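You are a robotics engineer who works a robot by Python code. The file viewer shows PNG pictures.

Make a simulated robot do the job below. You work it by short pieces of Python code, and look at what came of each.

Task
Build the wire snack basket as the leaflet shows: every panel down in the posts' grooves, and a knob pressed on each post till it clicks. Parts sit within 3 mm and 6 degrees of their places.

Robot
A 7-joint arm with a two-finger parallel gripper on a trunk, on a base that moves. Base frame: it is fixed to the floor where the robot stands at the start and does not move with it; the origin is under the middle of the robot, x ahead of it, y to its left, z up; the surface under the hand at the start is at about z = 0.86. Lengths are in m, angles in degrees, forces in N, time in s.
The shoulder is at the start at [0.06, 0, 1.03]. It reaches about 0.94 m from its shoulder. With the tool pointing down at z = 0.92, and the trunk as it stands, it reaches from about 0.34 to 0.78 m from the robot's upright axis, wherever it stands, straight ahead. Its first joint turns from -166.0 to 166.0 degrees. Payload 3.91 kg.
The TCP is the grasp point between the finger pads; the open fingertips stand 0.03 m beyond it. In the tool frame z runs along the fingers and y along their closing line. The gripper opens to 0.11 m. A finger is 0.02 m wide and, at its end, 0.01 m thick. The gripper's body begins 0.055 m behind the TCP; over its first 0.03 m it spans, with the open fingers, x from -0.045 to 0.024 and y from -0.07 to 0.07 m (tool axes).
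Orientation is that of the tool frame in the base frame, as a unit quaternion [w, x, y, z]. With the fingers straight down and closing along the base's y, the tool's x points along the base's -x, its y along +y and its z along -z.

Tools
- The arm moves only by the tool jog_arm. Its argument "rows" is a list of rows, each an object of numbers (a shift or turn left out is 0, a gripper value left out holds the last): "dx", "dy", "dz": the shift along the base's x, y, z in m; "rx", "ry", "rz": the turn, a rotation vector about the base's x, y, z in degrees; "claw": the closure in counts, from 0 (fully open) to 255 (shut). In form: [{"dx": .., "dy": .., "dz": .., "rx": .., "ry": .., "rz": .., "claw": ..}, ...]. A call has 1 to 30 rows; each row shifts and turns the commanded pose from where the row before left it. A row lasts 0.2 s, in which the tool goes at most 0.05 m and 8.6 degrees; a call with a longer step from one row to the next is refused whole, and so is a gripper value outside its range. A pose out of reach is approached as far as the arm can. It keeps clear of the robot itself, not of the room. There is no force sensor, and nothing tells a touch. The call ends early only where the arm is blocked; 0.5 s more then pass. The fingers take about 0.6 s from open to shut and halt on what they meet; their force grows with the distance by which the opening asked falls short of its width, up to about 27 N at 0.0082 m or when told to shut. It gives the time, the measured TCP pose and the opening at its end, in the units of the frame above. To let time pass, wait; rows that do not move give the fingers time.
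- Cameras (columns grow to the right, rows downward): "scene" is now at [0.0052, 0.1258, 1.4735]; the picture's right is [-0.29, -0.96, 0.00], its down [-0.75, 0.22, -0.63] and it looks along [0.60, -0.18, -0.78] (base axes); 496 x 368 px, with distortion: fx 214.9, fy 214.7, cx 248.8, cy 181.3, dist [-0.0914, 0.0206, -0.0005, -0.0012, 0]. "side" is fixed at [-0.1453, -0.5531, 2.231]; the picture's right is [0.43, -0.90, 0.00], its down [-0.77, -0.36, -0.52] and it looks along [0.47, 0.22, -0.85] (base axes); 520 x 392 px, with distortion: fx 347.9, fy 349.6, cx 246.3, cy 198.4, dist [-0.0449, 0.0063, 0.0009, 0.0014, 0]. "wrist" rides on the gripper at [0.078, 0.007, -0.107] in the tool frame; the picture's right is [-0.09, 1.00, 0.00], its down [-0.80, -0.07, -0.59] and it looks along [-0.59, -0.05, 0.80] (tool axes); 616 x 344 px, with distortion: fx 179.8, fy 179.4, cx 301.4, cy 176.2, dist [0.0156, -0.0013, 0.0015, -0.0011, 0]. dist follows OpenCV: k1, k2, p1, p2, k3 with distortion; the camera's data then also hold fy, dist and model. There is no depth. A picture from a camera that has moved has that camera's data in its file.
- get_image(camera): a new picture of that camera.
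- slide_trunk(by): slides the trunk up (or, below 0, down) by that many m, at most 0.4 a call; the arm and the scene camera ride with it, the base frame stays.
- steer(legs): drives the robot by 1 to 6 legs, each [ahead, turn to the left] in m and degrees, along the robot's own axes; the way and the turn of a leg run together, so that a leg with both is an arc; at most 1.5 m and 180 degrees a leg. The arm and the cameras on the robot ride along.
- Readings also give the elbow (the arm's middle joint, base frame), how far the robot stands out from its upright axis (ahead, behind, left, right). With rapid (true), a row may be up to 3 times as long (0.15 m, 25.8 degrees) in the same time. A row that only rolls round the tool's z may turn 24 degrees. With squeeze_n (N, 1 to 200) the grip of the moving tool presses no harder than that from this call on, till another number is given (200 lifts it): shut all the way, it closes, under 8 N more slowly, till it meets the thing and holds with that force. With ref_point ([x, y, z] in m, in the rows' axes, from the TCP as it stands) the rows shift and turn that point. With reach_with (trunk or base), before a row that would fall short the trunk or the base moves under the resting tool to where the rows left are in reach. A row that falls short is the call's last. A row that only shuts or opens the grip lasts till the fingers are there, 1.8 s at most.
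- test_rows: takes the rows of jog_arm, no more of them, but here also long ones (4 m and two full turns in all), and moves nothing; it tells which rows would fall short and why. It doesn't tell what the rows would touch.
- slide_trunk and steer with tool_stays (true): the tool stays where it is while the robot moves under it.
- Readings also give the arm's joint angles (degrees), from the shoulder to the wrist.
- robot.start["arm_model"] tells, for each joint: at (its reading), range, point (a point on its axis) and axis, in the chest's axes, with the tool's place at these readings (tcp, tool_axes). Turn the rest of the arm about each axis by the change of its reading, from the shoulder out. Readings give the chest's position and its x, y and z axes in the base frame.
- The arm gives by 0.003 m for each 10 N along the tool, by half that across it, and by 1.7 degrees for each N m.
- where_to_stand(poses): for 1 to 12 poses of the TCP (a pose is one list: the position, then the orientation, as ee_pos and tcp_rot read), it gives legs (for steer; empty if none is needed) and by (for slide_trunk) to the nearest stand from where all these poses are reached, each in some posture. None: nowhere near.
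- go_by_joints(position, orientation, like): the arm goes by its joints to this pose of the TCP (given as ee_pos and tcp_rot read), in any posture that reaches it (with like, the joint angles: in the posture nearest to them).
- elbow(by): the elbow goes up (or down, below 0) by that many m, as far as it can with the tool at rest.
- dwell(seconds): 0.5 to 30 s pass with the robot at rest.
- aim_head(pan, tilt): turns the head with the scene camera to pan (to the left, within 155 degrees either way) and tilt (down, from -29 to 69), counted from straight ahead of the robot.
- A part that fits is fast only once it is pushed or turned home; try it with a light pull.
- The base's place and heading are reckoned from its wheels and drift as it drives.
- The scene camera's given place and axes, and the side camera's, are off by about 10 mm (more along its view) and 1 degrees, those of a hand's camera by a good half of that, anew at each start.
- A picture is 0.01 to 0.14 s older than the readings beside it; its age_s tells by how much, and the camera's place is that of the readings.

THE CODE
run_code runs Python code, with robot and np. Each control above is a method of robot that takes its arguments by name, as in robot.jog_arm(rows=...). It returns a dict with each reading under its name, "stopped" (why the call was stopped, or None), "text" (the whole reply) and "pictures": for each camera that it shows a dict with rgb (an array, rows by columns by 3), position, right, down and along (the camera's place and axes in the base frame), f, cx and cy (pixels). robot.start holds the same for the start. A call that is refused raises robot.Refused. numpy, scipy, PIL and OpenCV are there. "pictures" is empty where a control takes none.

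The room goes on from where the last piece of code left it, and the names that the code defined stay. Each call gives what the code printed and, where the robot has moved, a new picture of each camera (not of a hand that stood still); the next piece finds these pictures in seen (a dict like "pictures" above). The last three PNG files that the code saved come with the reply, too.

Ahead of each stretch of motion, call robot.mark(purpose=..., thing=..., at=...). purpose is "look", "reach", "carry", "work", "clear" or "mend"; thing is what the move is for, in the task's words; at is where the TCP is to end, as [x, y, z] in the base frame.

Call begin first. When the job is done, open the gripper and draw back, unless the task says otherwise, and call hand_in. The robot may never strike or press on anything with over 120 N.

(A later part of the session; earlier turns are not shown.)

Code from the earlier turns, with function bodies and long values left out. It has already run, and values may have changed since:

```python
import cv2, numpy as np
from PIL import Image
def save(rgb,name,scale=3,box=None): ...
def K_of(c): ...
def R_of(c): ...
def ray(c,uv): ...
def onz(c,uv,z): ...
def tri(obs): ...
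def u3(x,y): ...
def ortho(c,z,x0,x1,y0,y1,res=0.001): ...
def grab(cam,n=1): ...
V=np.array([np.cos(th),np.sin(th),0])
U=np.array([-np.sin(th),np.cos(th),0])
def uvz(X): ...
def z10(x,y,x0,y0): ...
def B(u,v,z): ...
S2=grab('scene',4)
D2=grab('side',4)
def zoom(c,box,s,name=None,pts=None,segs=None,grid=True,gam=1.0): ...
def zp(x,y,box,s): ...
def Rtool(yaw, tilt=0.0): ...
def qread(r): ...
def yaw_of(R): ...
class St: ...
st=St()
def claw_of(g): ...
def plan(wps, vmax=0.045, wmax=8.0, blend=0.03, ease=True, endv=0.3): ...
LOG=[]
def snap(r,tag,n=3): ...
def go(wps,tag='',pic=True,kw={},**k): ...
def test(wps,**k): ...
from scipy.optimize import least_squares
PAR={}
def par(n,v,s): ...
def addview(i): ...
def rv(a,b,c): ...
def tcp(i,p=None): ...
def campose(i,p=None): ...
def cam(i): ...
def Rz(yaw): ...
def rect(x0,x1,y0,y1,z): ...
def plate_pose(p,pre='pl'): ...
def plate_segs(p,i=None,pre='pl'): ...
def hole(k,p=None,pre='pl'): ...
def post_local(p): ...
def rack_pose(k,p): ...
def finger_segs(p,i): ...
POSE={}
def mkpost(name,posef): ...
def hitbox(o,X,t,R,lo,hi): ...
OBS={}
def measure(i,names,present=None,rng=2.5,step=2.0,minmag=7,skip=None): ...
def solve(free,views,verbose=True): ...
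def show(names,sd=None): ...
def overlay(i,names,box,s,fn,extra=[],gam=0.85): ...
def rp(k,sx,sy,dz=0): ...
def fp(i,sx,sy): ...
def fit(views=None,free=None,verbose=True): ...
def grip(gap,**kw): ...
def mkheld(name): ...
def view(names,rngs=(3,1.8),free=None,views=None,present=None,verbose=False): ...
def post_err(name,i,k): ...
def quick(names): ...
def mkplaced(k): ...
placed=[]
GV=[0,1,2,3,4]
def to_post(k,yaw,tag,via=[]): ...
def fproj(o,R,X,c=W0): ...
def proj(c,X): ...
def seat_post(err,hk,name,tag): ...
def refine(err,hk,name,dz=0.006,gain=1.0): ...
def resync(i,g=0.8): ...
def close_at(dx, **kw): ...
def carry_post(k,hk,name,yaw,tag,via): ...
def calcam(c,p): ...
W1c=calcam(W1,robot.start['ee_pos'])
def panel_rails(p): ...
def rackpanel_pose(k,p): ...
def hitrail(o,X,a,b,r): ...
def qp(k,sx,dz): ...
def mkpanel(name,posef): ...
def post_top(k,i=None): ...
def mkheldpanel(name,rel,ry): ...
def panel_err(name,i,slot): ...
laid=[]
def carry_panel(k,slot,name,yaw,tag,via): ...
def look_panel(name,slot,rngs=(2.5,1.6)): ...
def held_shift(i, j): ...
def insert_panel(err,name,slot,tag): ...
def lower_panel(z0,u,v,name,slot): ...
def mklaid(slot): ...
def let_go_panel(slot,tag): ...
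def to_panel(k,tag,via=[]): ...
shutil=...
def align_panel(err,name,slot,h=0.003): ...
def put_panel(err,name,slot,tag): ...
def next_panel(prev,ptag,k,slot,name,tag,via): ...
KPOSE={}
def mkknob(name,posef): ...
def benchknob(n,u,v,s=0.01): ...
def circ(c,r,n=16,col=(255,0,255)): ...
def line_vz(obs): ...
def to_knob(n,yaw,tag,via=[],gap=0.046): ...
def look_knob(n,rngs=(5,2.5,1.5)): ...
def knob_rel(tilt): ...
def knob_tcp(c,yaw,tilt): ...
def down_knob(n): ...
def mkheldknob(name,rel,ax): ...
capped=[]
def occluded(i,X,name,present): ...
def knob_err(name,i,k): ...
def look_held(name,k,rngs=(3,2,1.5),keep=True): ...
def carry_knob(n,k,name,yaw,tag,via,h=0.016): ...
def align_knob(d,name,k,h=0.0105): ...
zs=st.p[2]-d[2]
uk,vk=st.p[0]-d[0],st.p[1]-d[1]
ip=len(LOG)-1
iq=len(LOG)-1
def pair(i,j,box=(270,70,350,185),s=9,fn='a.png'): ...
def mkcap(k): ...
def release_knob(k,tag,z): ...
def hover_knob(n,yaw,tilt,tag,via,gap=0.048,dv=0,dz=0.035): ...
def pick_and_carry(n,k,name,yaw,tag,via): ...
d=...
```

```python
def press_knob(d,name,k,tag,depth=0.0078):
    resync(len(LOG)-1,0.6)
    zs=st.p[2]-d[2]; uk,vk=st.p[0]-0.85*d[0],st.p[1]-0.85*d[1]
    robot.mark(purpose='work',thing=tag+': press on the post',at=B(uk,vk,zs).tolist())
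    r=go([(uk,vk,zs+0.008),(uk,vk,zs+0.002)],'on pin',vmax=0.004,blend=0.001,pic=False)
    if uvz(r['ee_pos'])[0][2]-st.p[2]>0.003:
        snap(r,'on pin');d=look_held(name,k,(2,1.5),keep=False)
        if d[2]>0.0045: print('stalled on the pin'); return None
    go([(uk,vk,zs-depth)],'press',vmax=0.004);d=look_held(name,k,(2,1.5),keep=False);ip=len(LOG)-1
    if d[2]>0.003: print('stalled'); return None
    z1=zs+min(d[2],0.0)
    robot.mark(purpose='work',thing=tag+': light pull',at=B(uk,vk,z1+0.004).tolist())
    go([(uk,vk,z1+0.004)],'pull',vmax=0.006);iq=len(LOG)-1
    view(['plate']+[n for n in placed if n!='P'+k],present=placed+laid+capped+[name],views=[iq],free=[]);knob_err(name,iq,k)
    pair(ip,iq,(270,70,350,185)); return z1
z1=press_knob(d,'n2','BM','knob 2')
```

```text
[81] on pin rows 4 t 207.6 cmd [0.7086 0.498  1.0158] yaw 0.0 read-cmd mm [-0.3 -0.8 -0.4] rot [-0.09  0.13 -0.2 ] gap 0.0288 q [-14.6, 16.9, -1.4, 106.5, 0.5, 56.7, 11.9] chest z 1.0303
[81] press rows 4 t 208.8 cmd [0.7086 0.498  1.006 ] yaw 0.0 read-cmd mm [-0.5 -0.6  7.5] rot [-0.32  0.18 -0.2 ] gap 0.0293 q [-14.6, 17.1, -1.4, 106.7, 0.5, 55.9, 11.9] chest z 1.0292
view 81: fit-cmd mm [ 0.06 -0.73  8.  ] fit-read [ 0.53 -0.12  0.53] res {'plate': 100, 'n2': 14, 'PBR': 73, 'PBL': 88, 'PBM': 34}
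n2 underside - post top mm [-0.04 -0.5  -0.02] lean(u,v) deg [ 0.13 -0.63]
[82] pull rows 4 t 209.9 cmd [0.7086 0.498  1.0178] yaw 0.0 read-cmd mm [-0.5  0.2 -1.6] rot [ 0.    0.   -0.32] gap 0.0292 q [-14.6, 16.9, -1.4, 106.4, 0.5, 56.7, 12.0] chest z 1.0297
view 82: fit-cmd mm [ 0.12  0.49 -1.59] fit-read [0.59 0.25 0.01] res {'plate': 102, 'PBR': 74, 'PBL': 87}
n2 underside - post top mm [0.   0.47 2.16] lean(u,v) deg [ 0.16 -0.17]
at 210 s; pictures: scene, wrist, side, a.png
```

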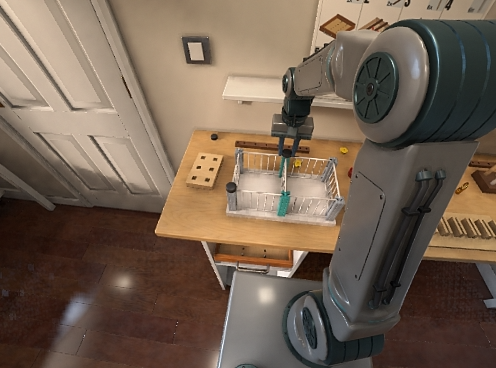

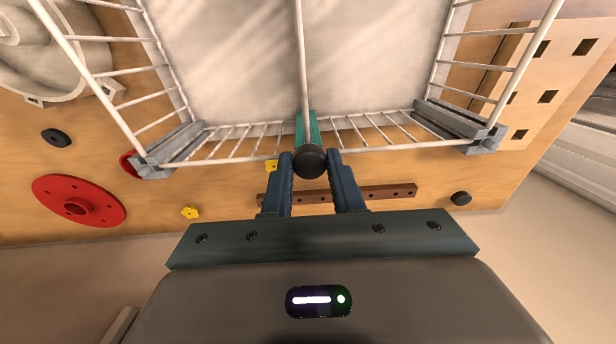

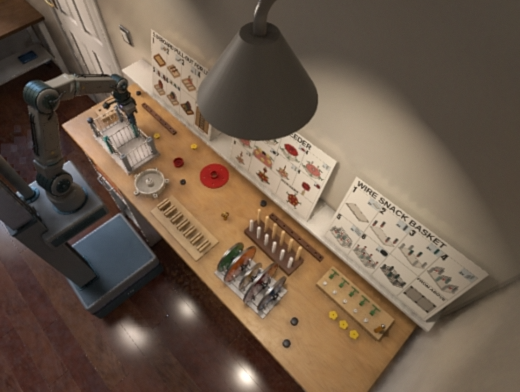

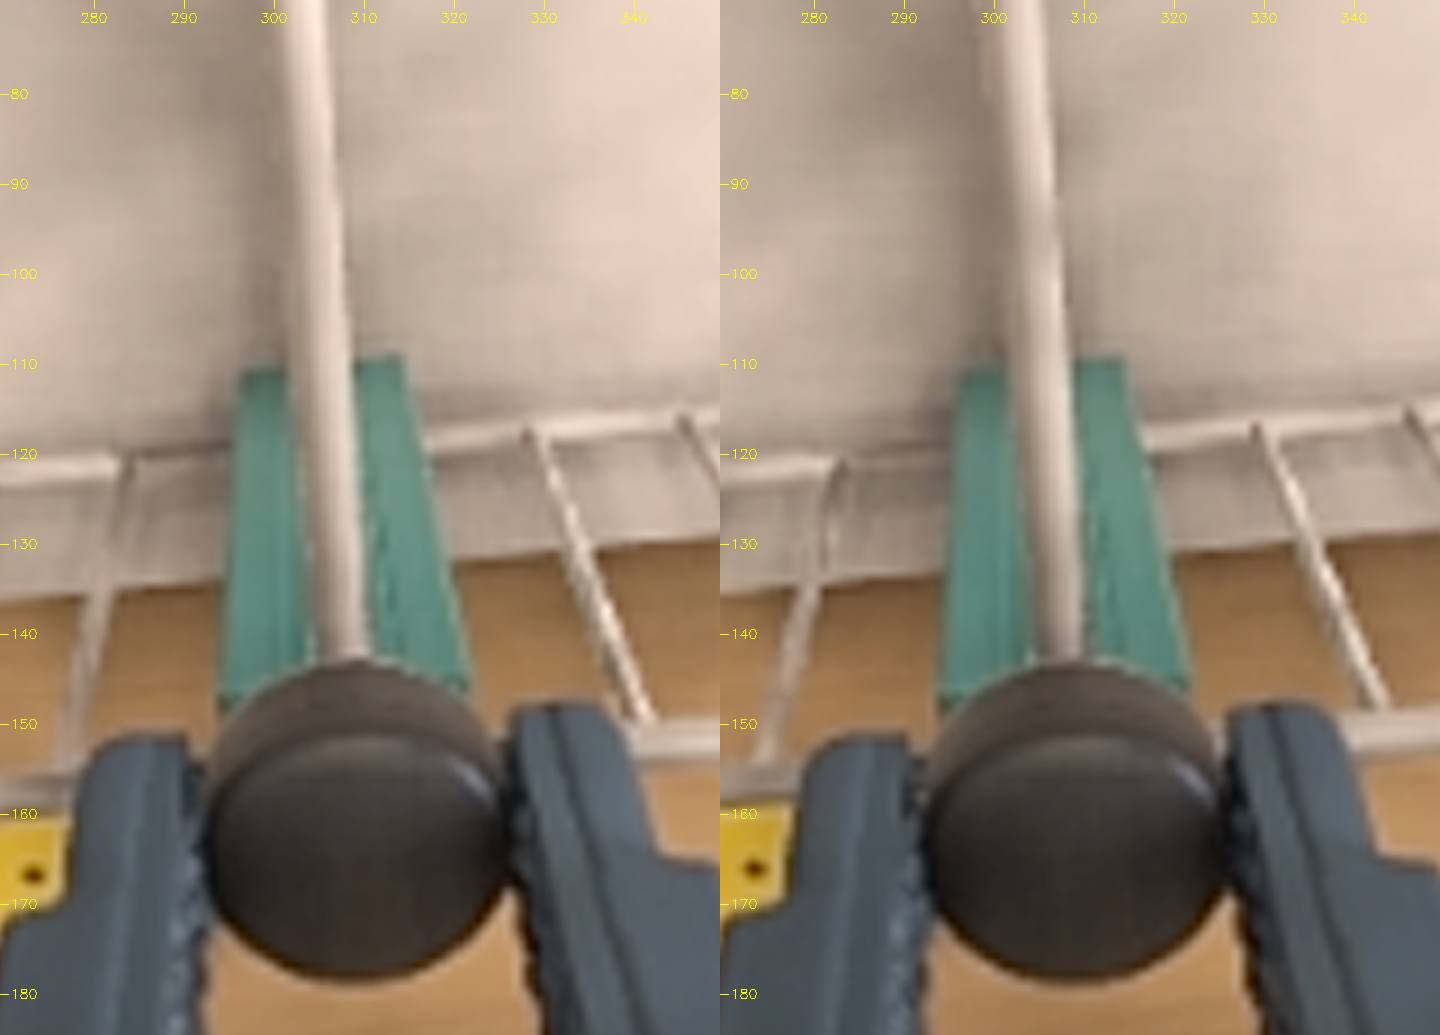

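```python
release_knob('BM','knob 2',z1-0.002)
d=hover_knob('K4',0,35,'knob 3',[(None,None,1.075),(0.985,0.53,1.06,0,None,25)],dv=-0.012,dz=0.03)
```

```text
[83] reseat rows 2 t 210.6 cmd [0.7086 0.498  1.0118] yaw 0.0 read-cmd mm [0.2 0.8 1.3] rot [-0.07  0.25 -0.2 ] gap 0.0292 q [-14.5, 17.2, -1.4, 106.6, 0.7, 56.3, 11.7] chest z 1.03
grip 0.0479 None t 211.2 read-cmd [-0.   0.8  0.4]
view 83: fit-cmd mm [-0.13  0.45  0.22] fit-read [-0.1  -0.38 -0.18] res {'plate': 103, 'CBM': 19, 'PBR': 72, 'PBL': 91, 'PBM': 34}
CBM_dz 0.28
[84] hover knob 3 rows 13 t 214.2 cmd [0.9961 0.661  0.9201] yaw 0.0 read-cmd mm [-0.5  0.6 -0.6] rot [ 0.23  0.2  -0.07] gap 0.0479 q [-43.3, 49.7, -7.4, 73.7, -29.5, 32.1, 60.5] chest z 1.0299
view 84: fit-cmd mm [-0.35  0.46 -1.38] fit-read [ 0.2  -0.17 -0.79] res {'fing': 26, 'K4': 20}
kn_R 14.43±0.07, kn_h 13.03±0.33, kn_c 0.90±0.38, be_z 857.72±0.36, K4_u 996.05±0.20, K4_v 687.95±0.32
knob centre in tool mm [ 9.4615  0.1007 59.8143] in bench [  0.3053  26.4457 -54.4776]
at 214 s; pictures: scene, wrist, side, b.png, a.png
```

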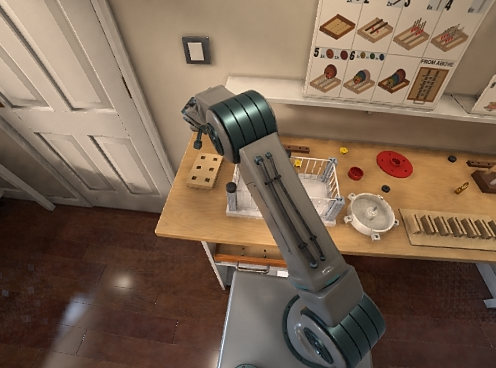

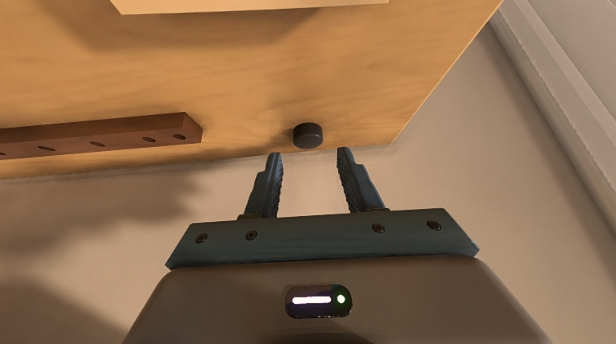

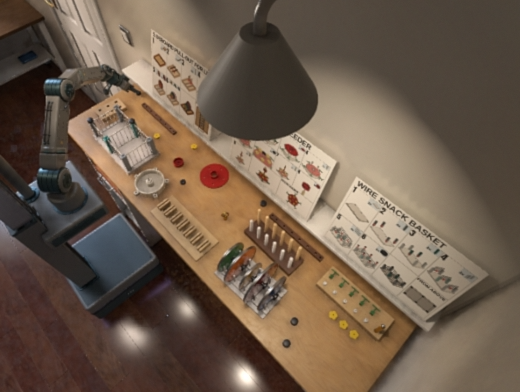

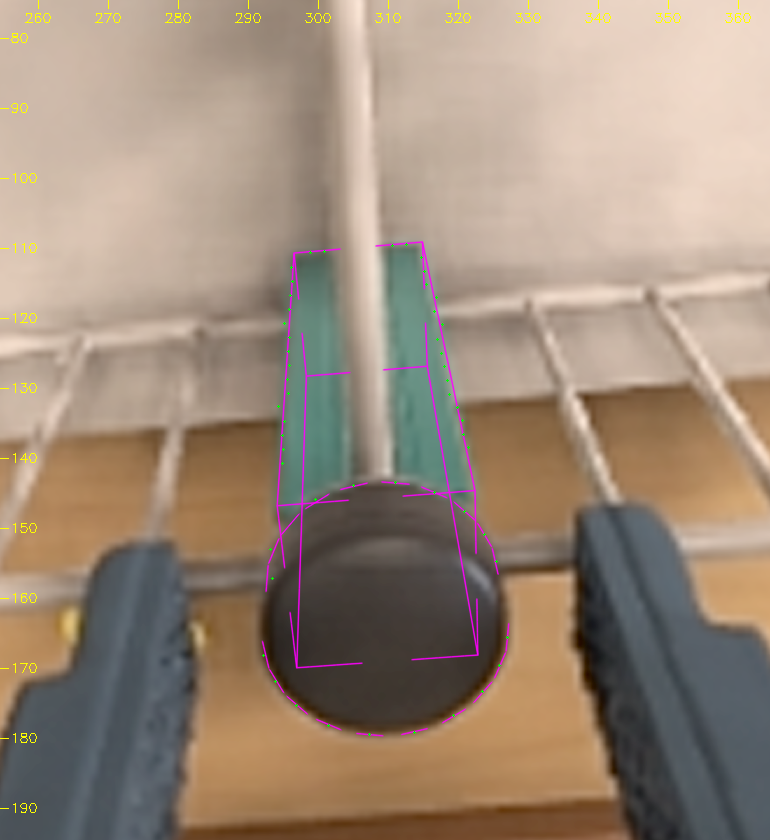

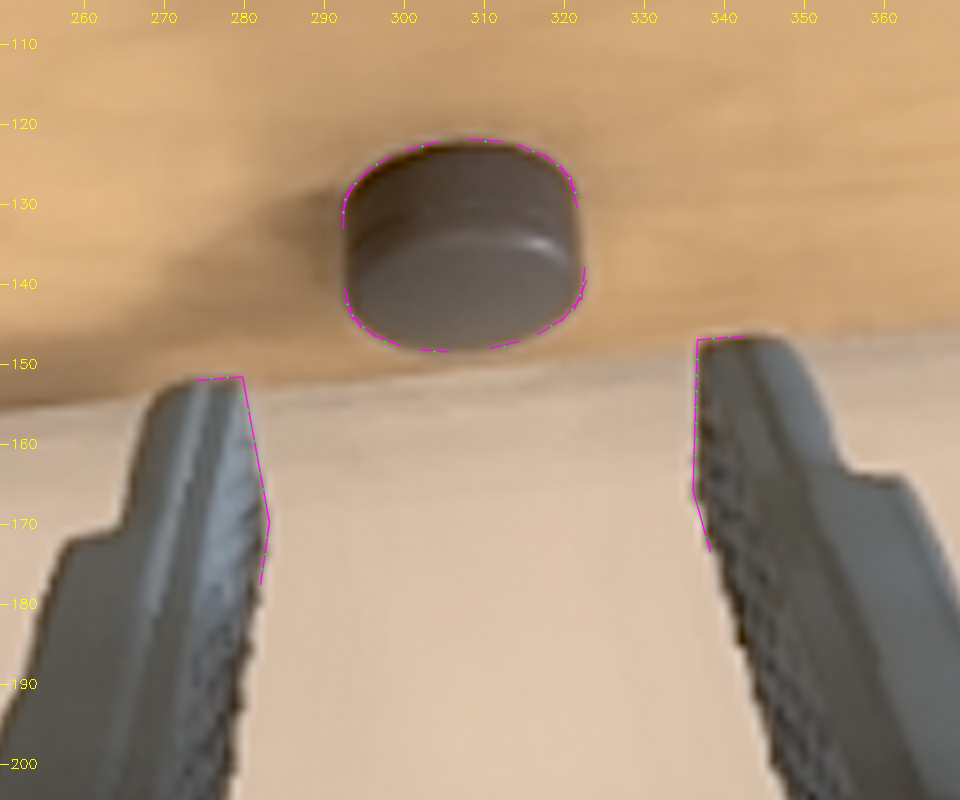

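```python
d=pick_and_carry('K4','BL','n3',0,'knob 3',[(None,0.655,0.93),(0.98,0.52,1.07)])
if d is not None and np.abs(d[:2]).max()<0.004: d=align_knob(d,'n3','BL')
```

```text
[85] at knob rows 4 t 215.4 cmd [0.9961 0.673  0.8907] yaw 0.0 read-cmd mm [0.  3.1 0.3] rot [ 0.22  0.13 -0.21] gap 0.0479 q [-42.8, 53.4, -7.8, 71.3, -29.4, 30.6, 60.8] chest z 1.0299
view 85: fit-cmd mm [ 0.2   2.25 -0.97] fit-read [ 0.18 -0.89 -1.25] res {'fing': 26, 'K4': 20}
kn_R 14.42±0.07, kn_h 13.09±0.32, kn_c 0.95±0.37, be_z 857.95±0.35, K4_u 996.01±0.19, K4_v 687.98±0.31
knob centre in tool mm [ 3.9755 -0.3235 27.9943] in bench [ -0.2387  12.7194 -25.2537]
grip 0.029 None
[86] over BL rows 11 t 218.5 cmd [0.8589 0.4839 1.0298] yaw 0.0 read-cmd mm [ 0.2 -1.6  0.4] rot [ 0.22  0.13 -0.21] gap 0.029 q [-53.1, 11.3, -15.3, 119.2, -40.8, 27.1, 70.7] chest z 1.0299
view 86: fit-cmd mm [ 0.39 -3.01  0.31] fit-read [ 0.17 -1.4  -0.09] res {'plate': 56, 'n3': 10, 'PBR': 57, 'PBL': 65, 'PBM': 65}
n3_x 3.46±0.30, n3_y 0.01±0.21, n3_z 27.76±0.44, n3_rx 0.00±0.30, n3_ry 0.07±0.79
n3 underside - post top mm [ 0.37 -2.85 16.71] lean(u,v) deg [0.09 0.  ]
[87] align rows 3 t 219.5 cmd [0.8589 0.4837 1.0239] yaw 0.0 read-cmd mm [-0.3 -0.4  1.5] rot [ 0.22  0.13 -0.21] gap 0.029 q [-52.9, 12.0, -15.5, 119.3, -41.2, 26.3, 71.1] chest z 1.0299
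view 87: fit-cmd mm [-0.34 -0.62  1.1 ] fit-read [ 0.01 -0.24 -0.41] res {'plate': 58, 'n3': 9, 'PBR': 50, 'PBL': 63, 'PBM': 67}
n3_x 3.49±0.28, n3_y 0.02±0.17, n3_z 27.72±0.43, n3_rx 0.00±0.29, n3_ry -0.03±0.71
n3 underside - post top mm [-0.38 -0.66 11.6 ] lean(u,v) deg [ 0.13 -0.14]
at 220 s; pictures: scene, wrist, side, c.png, a.png
```

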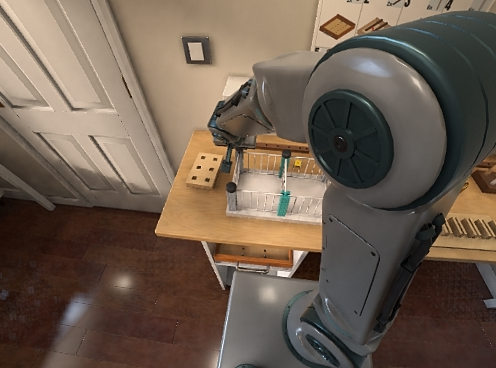

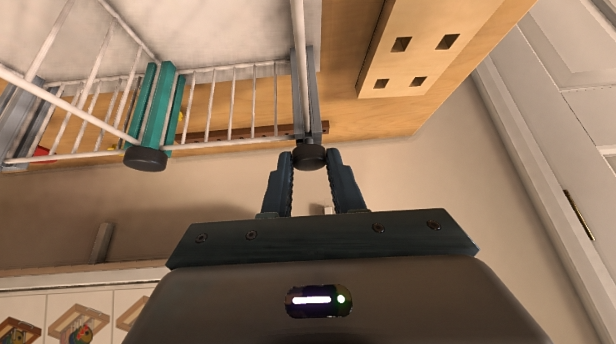

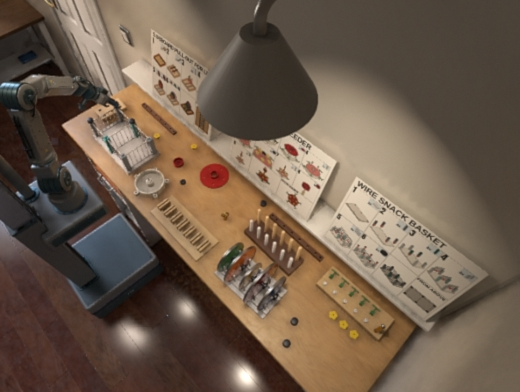

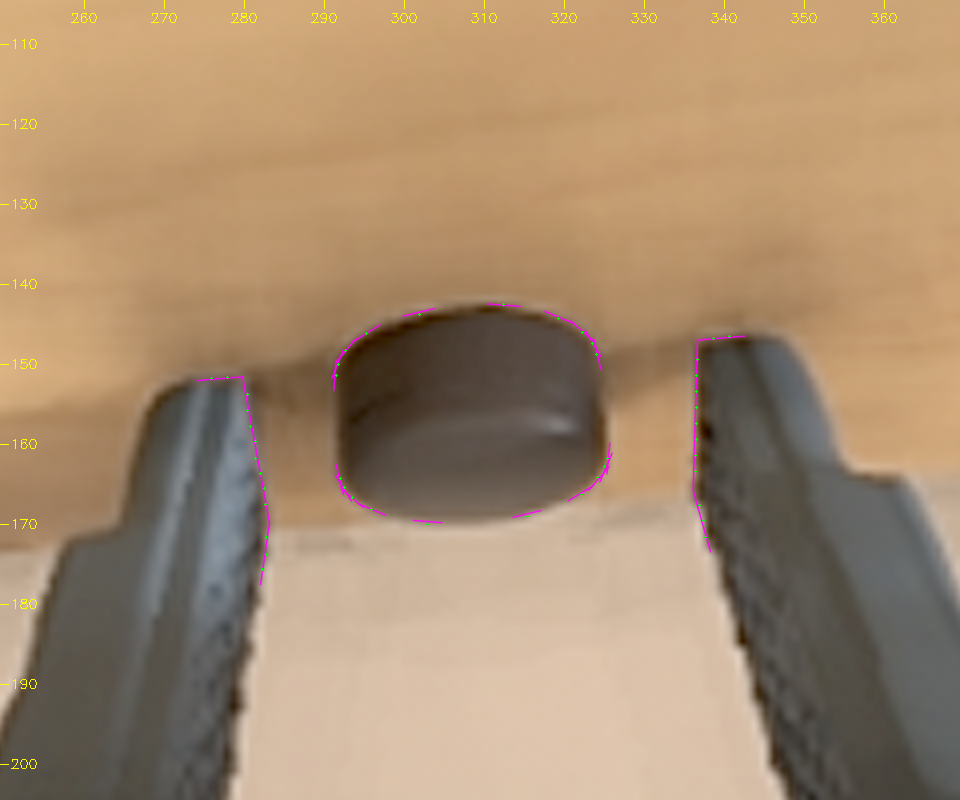

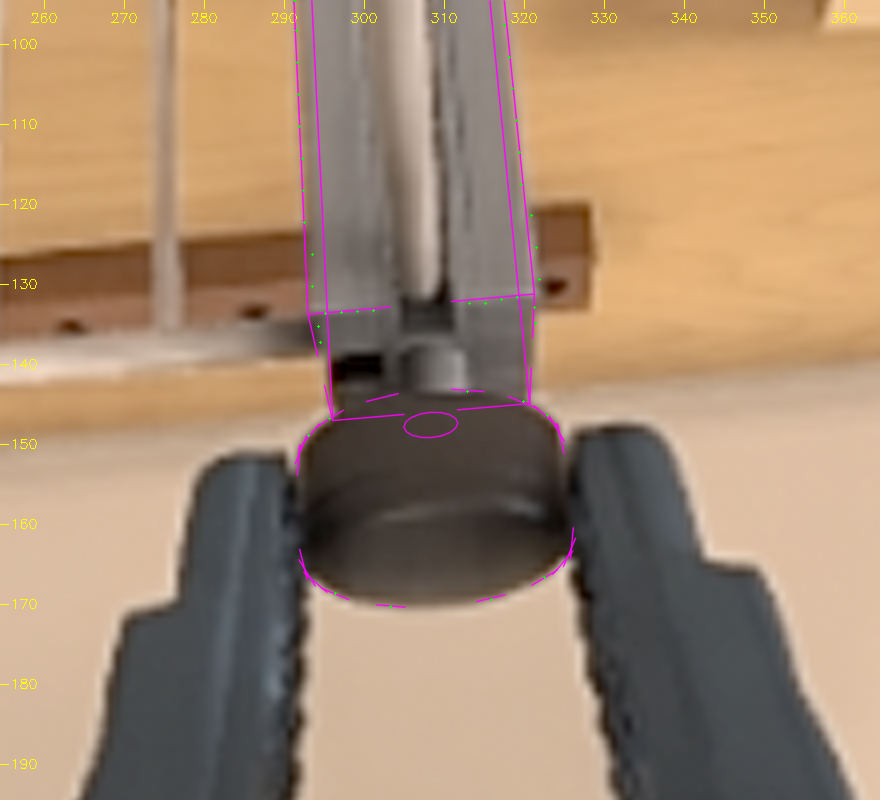

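```python
def press_knob(d,name,k,tag,F=25.):
    resync(len(LOG)-1,0.6)
    zs=st.p[2]-d[2]; uk,vk=st.p[0]-0.85*d[0],st.p[1]-0.85*d[1]
    a=uvz(Rtool(st.yaw,st.tilt).apply([0,0,1]))[0];f=np.array([0,0,-F]);give=0.00015*f+0.00015*(f@a)*a;give[2]-=0.0004
    robot.mark(purpose='work',thing=tag+': press on the post',at=B(uk,vk,zs).tolist())
    r=go([(uk,vk,zs+0.008),(uk,vk,zs+0.002)],'on pin',vmax=0.004,blend=0.001,pic=False)
    if uvz(r['ee_pos'])[0][2]-st.p[2]>0.003:
        snap(r,'on pin');d=look_held(name,k,(2,1.5),keep=False)
        if d[2]>0.0045: print('stalled on the pin'); return None
    go([(uk,vk,zs+0.0005),(uk+give[0],vk+give[1],zs+give[2])],'press',vmax=0.004,blend=0.001);d=look_held(name,k,(2,1.5),keep=False);ip=len(LOG)-1
    if d[2]>0.003: print('stalled'); return None
    z1=zs+min(d[2],0.0)
    robot.mark(purpose='work',thing=tag+': light pull',at=B(uk,vk,z1+0.004).tolist())
    go([(uk,vk,z1),(uk,vk,z1+0.004)],'pull',vmax=0.006,blend=0.001);iq=len(LOG)-1
    view(['plate']+[n for n in placed if n!='P'+k],present=placed+laid+capped+[name],views=[iq],free=[]);knob_err(name,iq,k)
    pair(ip,iq,(275,110,345,185),11); return z1
z1=press_knob(d,'n3','BL','knob 3')
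```

```text
[88] on pin rows 4 t 220.6 cmd [0.859  0.4839 1.015 ] yaw 0.0 read-cmd mm [-0.2  0.8  1.1] rot [ 0.12  0.22 -0.07] gap 0.029 q [-53.5, 13.0, -16.2, 119.9, -42.8, 24.9, 73.2] chest z 1.0297
[88] press rows 4 t 221.5 cmd [0.859  0.4857 1.0063] yaw 0.0 read-cmd mm [-0.  -0.4  7.9] rot [-0.5   0.22 -0.11] gap 0.029 q [-54.2, 13.4, -16.9, 120.1, -44.4, 24.2, 74.9] chest z 1.0298
view 88: fit-cmd mm [-0.05 -1.92  7.59] fit-read [-0.01 -1.57 -0.32] res {'plate': 60, 'n3': 10, 'PBR': 36, 'PBL': 50, 'PBM': 72}
n3 underside - post top mm [0.15 0.3  0.62] lean(u,v) deg [-0.04 -0.73]
[89] pull rows 4 t 222.7 cmd [0.859  0.4839 1.017 ] yaw 0.0 read-cmd mm [-0.1  2.  -0.5] rot [ 0.24  0.23 -0.18] gap 0.0288 q [-53.3, 12.9, -15.9, 119.6, -42.3, 25.3, 72.6] chest z 1.0294
view 89: fit-cmd mm [ 0.68  0.91 -0.61] fit-read [ 0.82 -1.08 -0.16] res {'plate': 57, 'PBR': 43, 'PBM': 70}
n3 underside - post top mm [0.7  0.96 2.9 ] lean(u,v) deg [0.19 0.04]
at 223 s; pictures: scene, wrist, side, a.png
```

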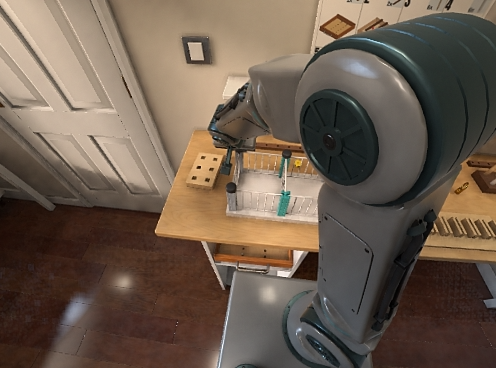

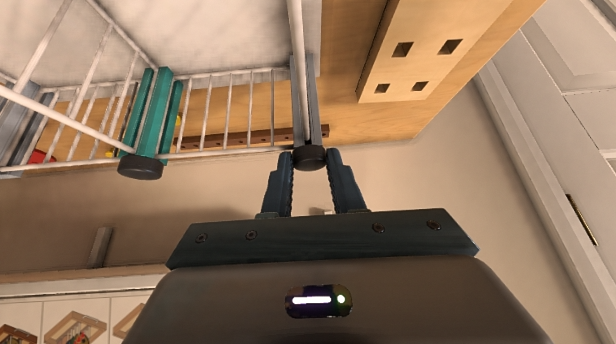

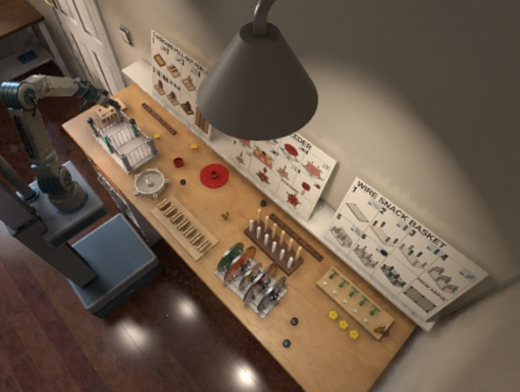

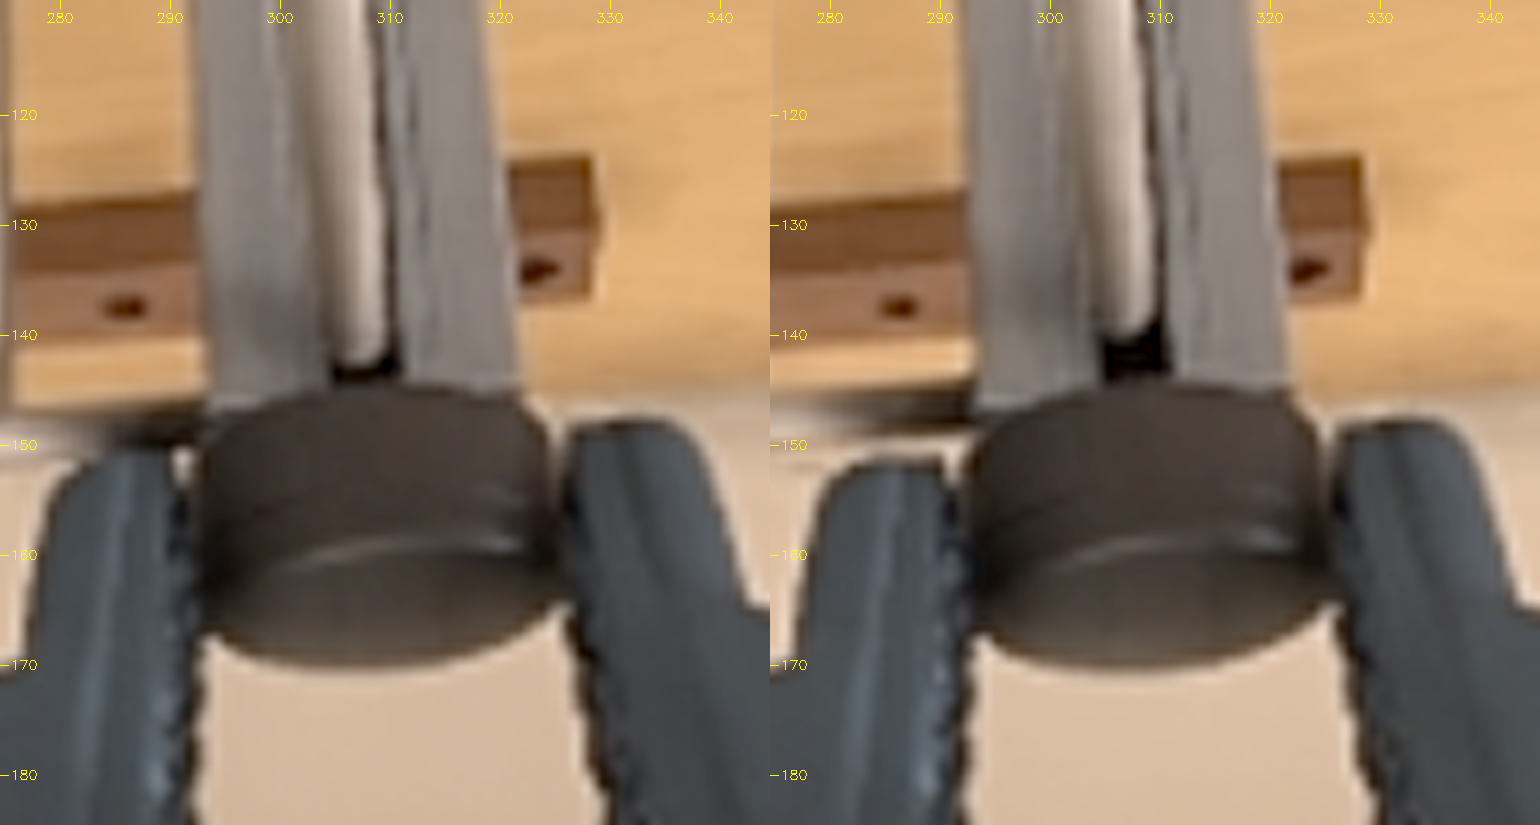

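```python
release_knob('BL','knob 3',z1-0.0015)
robot.mark(purpose='clear',thing='knob 3',at=B(0.70,0.37,1.13).tolist())
go([(None,0.475,1.07),(0.70,0.37,1.13,0,None,0)],'drawn in',blend=0.03)
i=len(LOG)-1;GV.append(i);i,sd=view(['plate']+placed+capped+laid,views=GV,rngs=(2.5,1.5))
show([n+'_dz' for n in capped+laid]+['pl_u','pl_v','pl_y'],sd)
zoom(cam(i),(130,40,490,220),4,'a.png')
zoom(cam(29),(0,190,240,344),7,'b.png',gam=0.7)
zoom(W1c,(0,120,200,240),8,'c.png',gam=0.7)
```

```text
[90] reseat rows 2 t 223.5 cmd [0.859  0.4839 1.0115] yaw 0.0 read-cmd mm [-0.3  0.3  2.9] rot [-0.03  0.17 -0.22] gap 0.0288 q [-53.7, 13.1, -16.4, 120.2, -43.4, 24.5, 73.9] chest z 1.0296
grip 0.0478 None t 224.0 read-cmd [-0.8  1.  -0.1]
view 90: fit-cmd mm [-0.02 -0.83  0.22] fit-read [ 0.83 -1.8   0.27] res {'plate': 62, 'CBL': 20, 'PBR': 40, 'PBL': 52, 'PBM': 72}
CBL_dz -0.20
[91] drawn in rows 8 t 226.0 cmd [0.7  0.37 1.13] yaw 0.0 read-cmd mm [0.5 0.7 1.6] rot [-0.23  0.04  0.27] gap 0.0478 q [-39.1, -7.9, -20.1, 115.8, -2.9, 71.3, 18.5] chest z 1.0295
view 91: fit-cmd mm [0.84 0.71 1.21] fit-read [ 0.37  0.02 -0.39] res {'plate': 93, 'PFL': 41, 'PFR': 59, 'PBR': 35, 'PBL': 41, 'PBM': 25, 'PFM': 37, 'CFL': 39, 'CBM': 20, 'CBL': 25, 'LLx': 58, 'LMx': 34, 'LRx': 61, 'LBLx': 28, 'LFLx': 79, 'LBRx': 27, 'LFRx': 78}
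CFL_dz 0.45±0.68, CBM_dz 0.30±0.70, CBL_dz 0.19±0.58, LLx_dz -1.31±0.81, LMx_dz 1.28±0.19, LRx_dz -0.19±0.36, LBLx_dz -0.54±0.99, LFLx_dz 1.09±1.79, LBRx_dz -0.65±0.99, LFRx_dz 0.53±1.79, pl_u 708.93±0.10, pl_v 421.87±0.12, pl_y -0.18±0.02
at 226 s; pictures: scene, wrist, side, a.png, b.png, c.png
```

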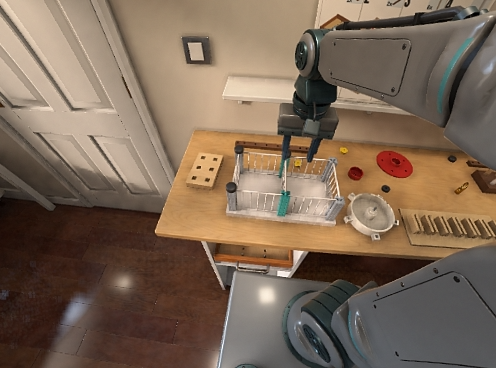

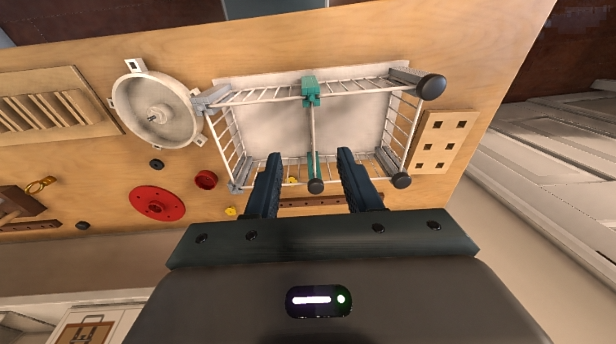

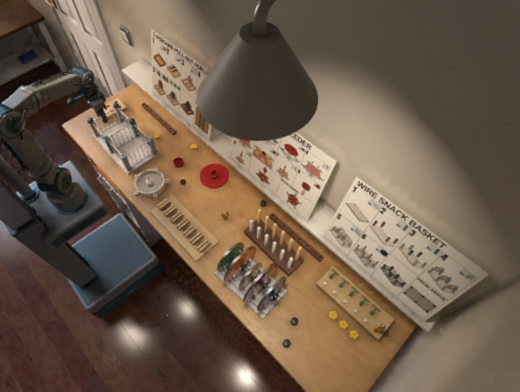

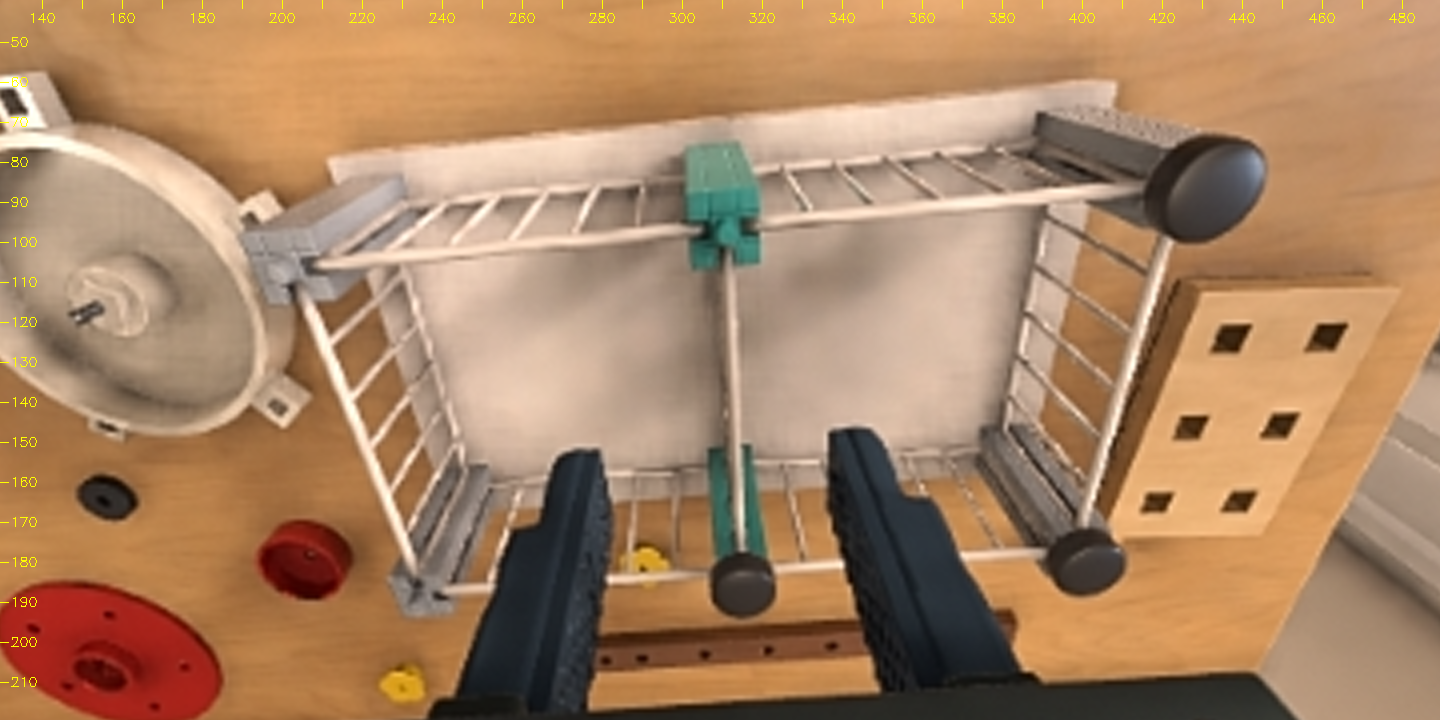

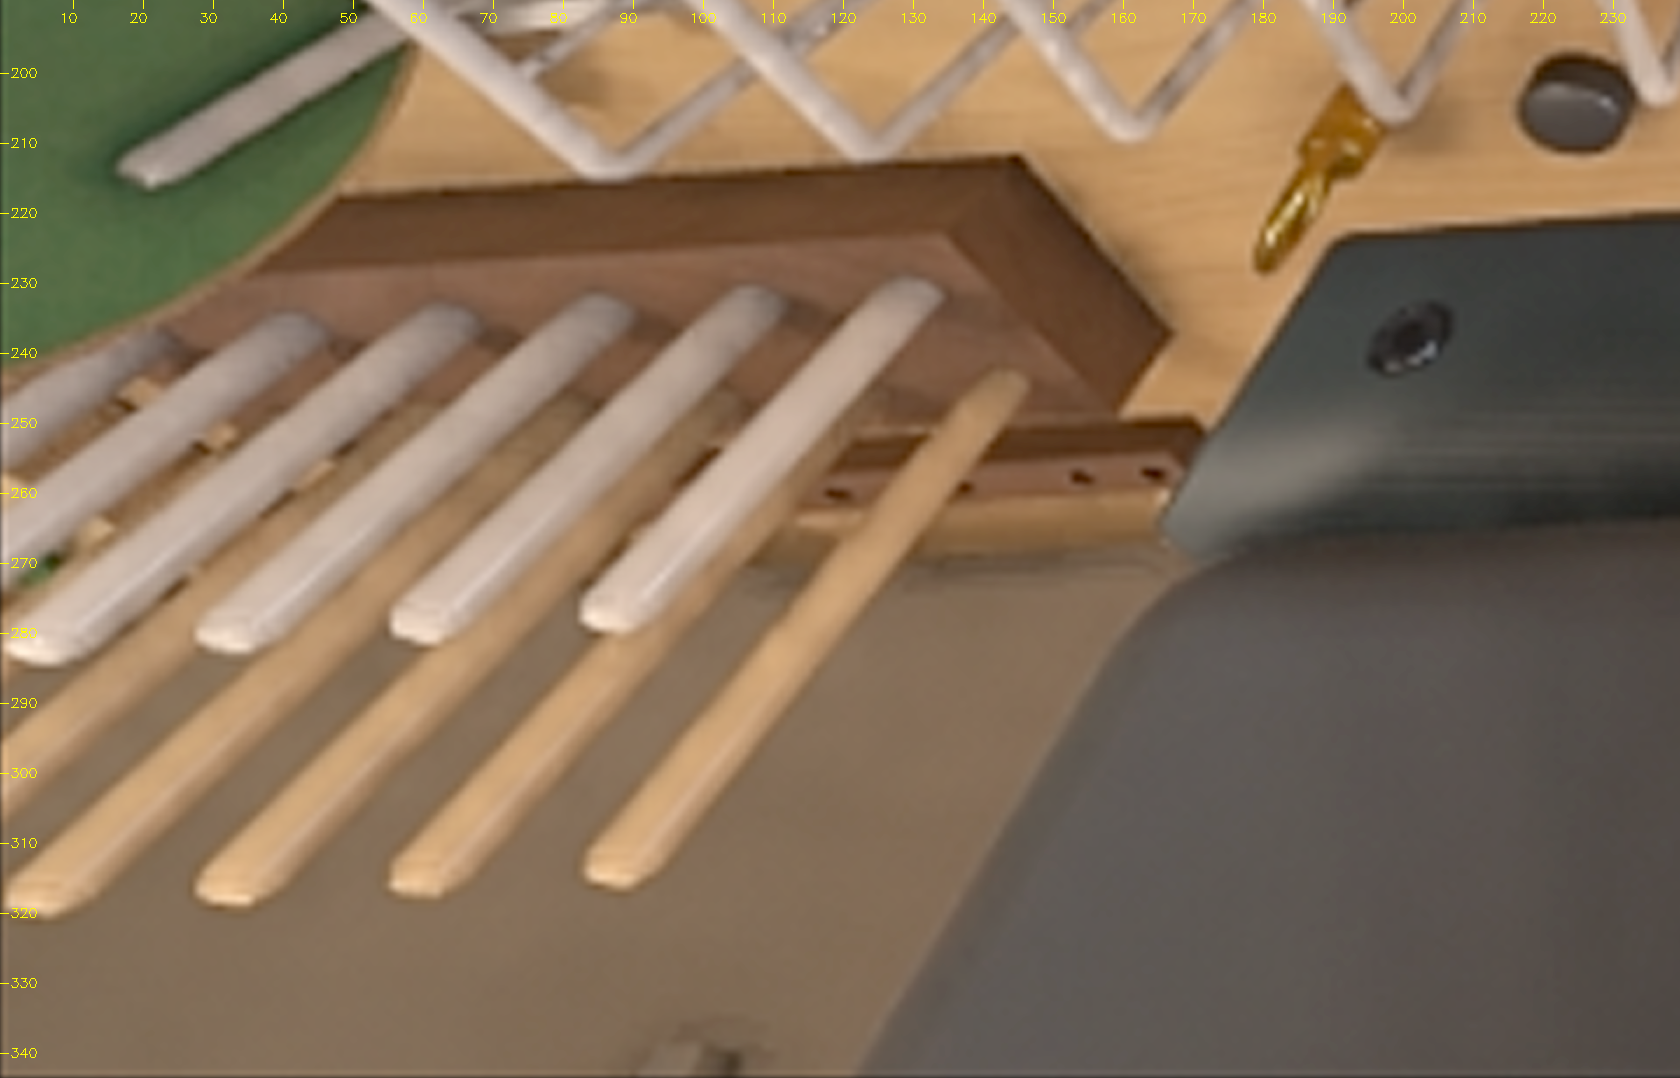

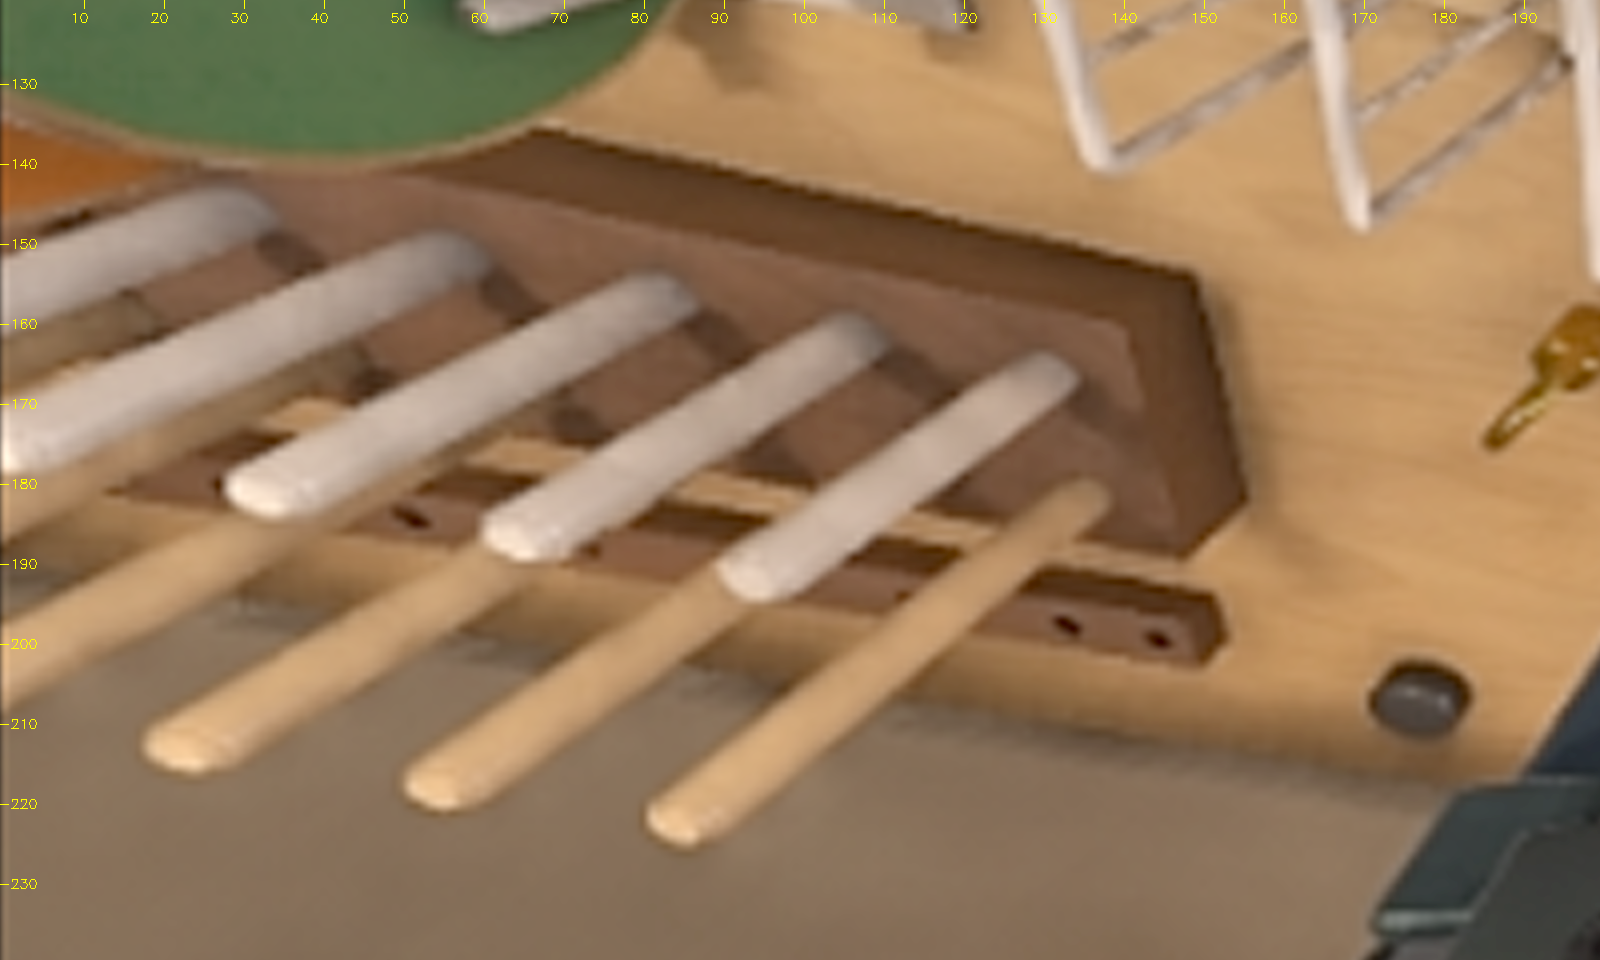

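```python
c29=cam(29)
for nm,a,b in [('block near',(145,211.5),(149,153.5)),('block far',(167,237),(155.5,181.5)),('block top',(135,223),(140.5,160)),('white top',(87.5,277.5),(93.5,191)),('wood top',(88,314),(84,222)),('wood foot',(143,244),(135,181)),('rail end',(171,250),(151.5,194))]:
    X,e=tri([(c29,np.array(a)),(W1c,np.array(b))]);print(nm,uvz(X),np.round(e,1).tolist())
print('K3 start frame',uvz(onz(W1c,[(177,206.7)],0.8645)),'now',PAR['K3_u'],PAR['K3_v'])
print('ornament start frame',uvz(onz(W1c,[(198,161.5)],0.86)))
# calibrate the side camera on known points (start frame ~ present frame)
Dn=grab('side',4)
def blob(c,px,r=5):
    x,y=int(round(px[0])),int(round(px[1]));g=c['rgb'][y-r:y+r+1,x-r:x+r+1,0].astype(float);w=np.clip(np.percentile(g,80)*0.8-g,0,None)
    yy,xx=np.mgrid[y-r:y+r+1,x-r:x+r+1];return np.array([(w*xx).sum(),(w*yy).sum()])/w.sum()
known=[(KPOSE[n](PAR,0)[0],blob(D2,px)) for n,px in(('K1',(198.7,207)),('K2',(215.7,208.7)),('K3',(263,202.7)),('K4',(138.3,92.7)))]
known+=[(hole(k),blob(D2,px,3)) for k,px in(('BL',(122.3,120.4)),('BM',(137.3,135.5)),('BR',(153.6,152)),('FL',(97.4,135)),('FM',(112.6,151)),('FR',(128.5,168.6)))]
def sidecam(x):
    c=dict(D2);R=rv(*x[3:])@R_of(D2);c.update(position=D2['position']+x[:3],right=R[:,0],down=R[:,1],along=R[:,2]);return c
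f=lambda x:np.r_[np.concatenate([(proj(sidecam(x),X)[0]-px)/0.3 for X,px in known]),x[:3]/0.02,x[3:]/1.5]
s=least_squares(f,np.zeros(6),x_scale=[.01]*3+[1]*3);Dc=sidecam(s.x);print(s.x,np.round(s.fun[:-6]*.3,2))
K56=uvz(onz(Dc,[blob(Dn,(293.7,321)),blob(Dn,(286.3,343))],0.8645));print(K56)
def orthob(c,z,u0,u1,v0,v1,res=0.001):
    us=np.arange(u1,u0,-res);vs=np.arange(v1,v0,-res);Vv,Uu=np.meshgrid(vs,us,indexing='ij')
    X=Uu[...,None]*U+Vv[...,None]*V+[0,0,z];uv=proj(c,X.reshape(-1,3)).reshape(*Uu.shape,2).astype(np.float32)
    im=cv2.remap(c['rgb'],uv[...,0],uv[...,1],cv2.INTER_CUBIC)
    for u in np.arange(np.ceil(u0*10)/10,u1,0.1): cv2.putText(im,'|%.1f'%u,(int((u1-u)/res)-2,14),0,0.45,(255,255,0),1)
    for v in np.arange(np.ceil(v0*10)/10,v1,0.1): cv2.putText(im,'_%.1f'%v,(0,int((v1-v)/res)),0,0.45,(255,255,0),1)
    return im
Dc['rgb']=Dn['rgb']
Image.fromarray(orthob(Dc,0.858,-0.9,0.5,0.1,0.8)).save('a.png')
Image.fromarray((255*(orthob(Dc,0.0,-1.0,1.3,-0.8,0.8,0.002)/255.)**0.6).astype(np.uint8)).save('b.png')
print(uvz(onz(S2,[(490,270),(495,300)],0)))
Sn=grab('scene',3);zoom(LOG[1]['cam'],(0,0,10,10),1)
```

```text
block near [[-0.0855  0.534   0.8465]] [[-0.9, -1.8], [0.3, 1.8]]
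block far [[-0.0859  0.6249  0.8468]] [[-1.0, -1.7], [0.5, 1.8]]
block top [[-0.0839  0.5337  0.8772]] [[-1.1, -2.1], [0.4, 2.0]]
white top [[-0.1087  0.556   0.9691]] [[-1.8, -2.8], [1.0, 2.8]]
wood top [[-0.111   0.6053  1.005 ]] [[-1.7, -2.6], [1.0, 2.5]]
wood foot [[-0.1099  0.6038  0.878 ]] [[-1.0, -1.7], [0.5, 1.8]]
rail end [[-0.1048  0.679   0.8466]] [[-1.2, -1.9], [0.7, 2.0]]
K3 start frame [[-0.0308  0.685   0.8645]] now -0.023961090514687675 0.6942435460989641
ornament start frame [[0.0326 0.5102 0.86  ]]
[ 0.0223 -0.0068  0.0055  0.2738  0.2885  0.5849] [ 0.24 -0.25  0.4  -0.09 -0.02  0.78 -0.62 -0.39  0.46  1.09  0.24  0.13 -0.92 -0.81  0.41  0.1   0.22  0.35 -0.46 -0.91]
[[-0.4737  0.4116  0.8645]
 [-0.5082  0.3324  0.8645]]
[[-0.8915  0.5449  0.    ]
 [-0.8101  0.3484  0.    ]]
at 226 s; pictures: a.png, b.png
```

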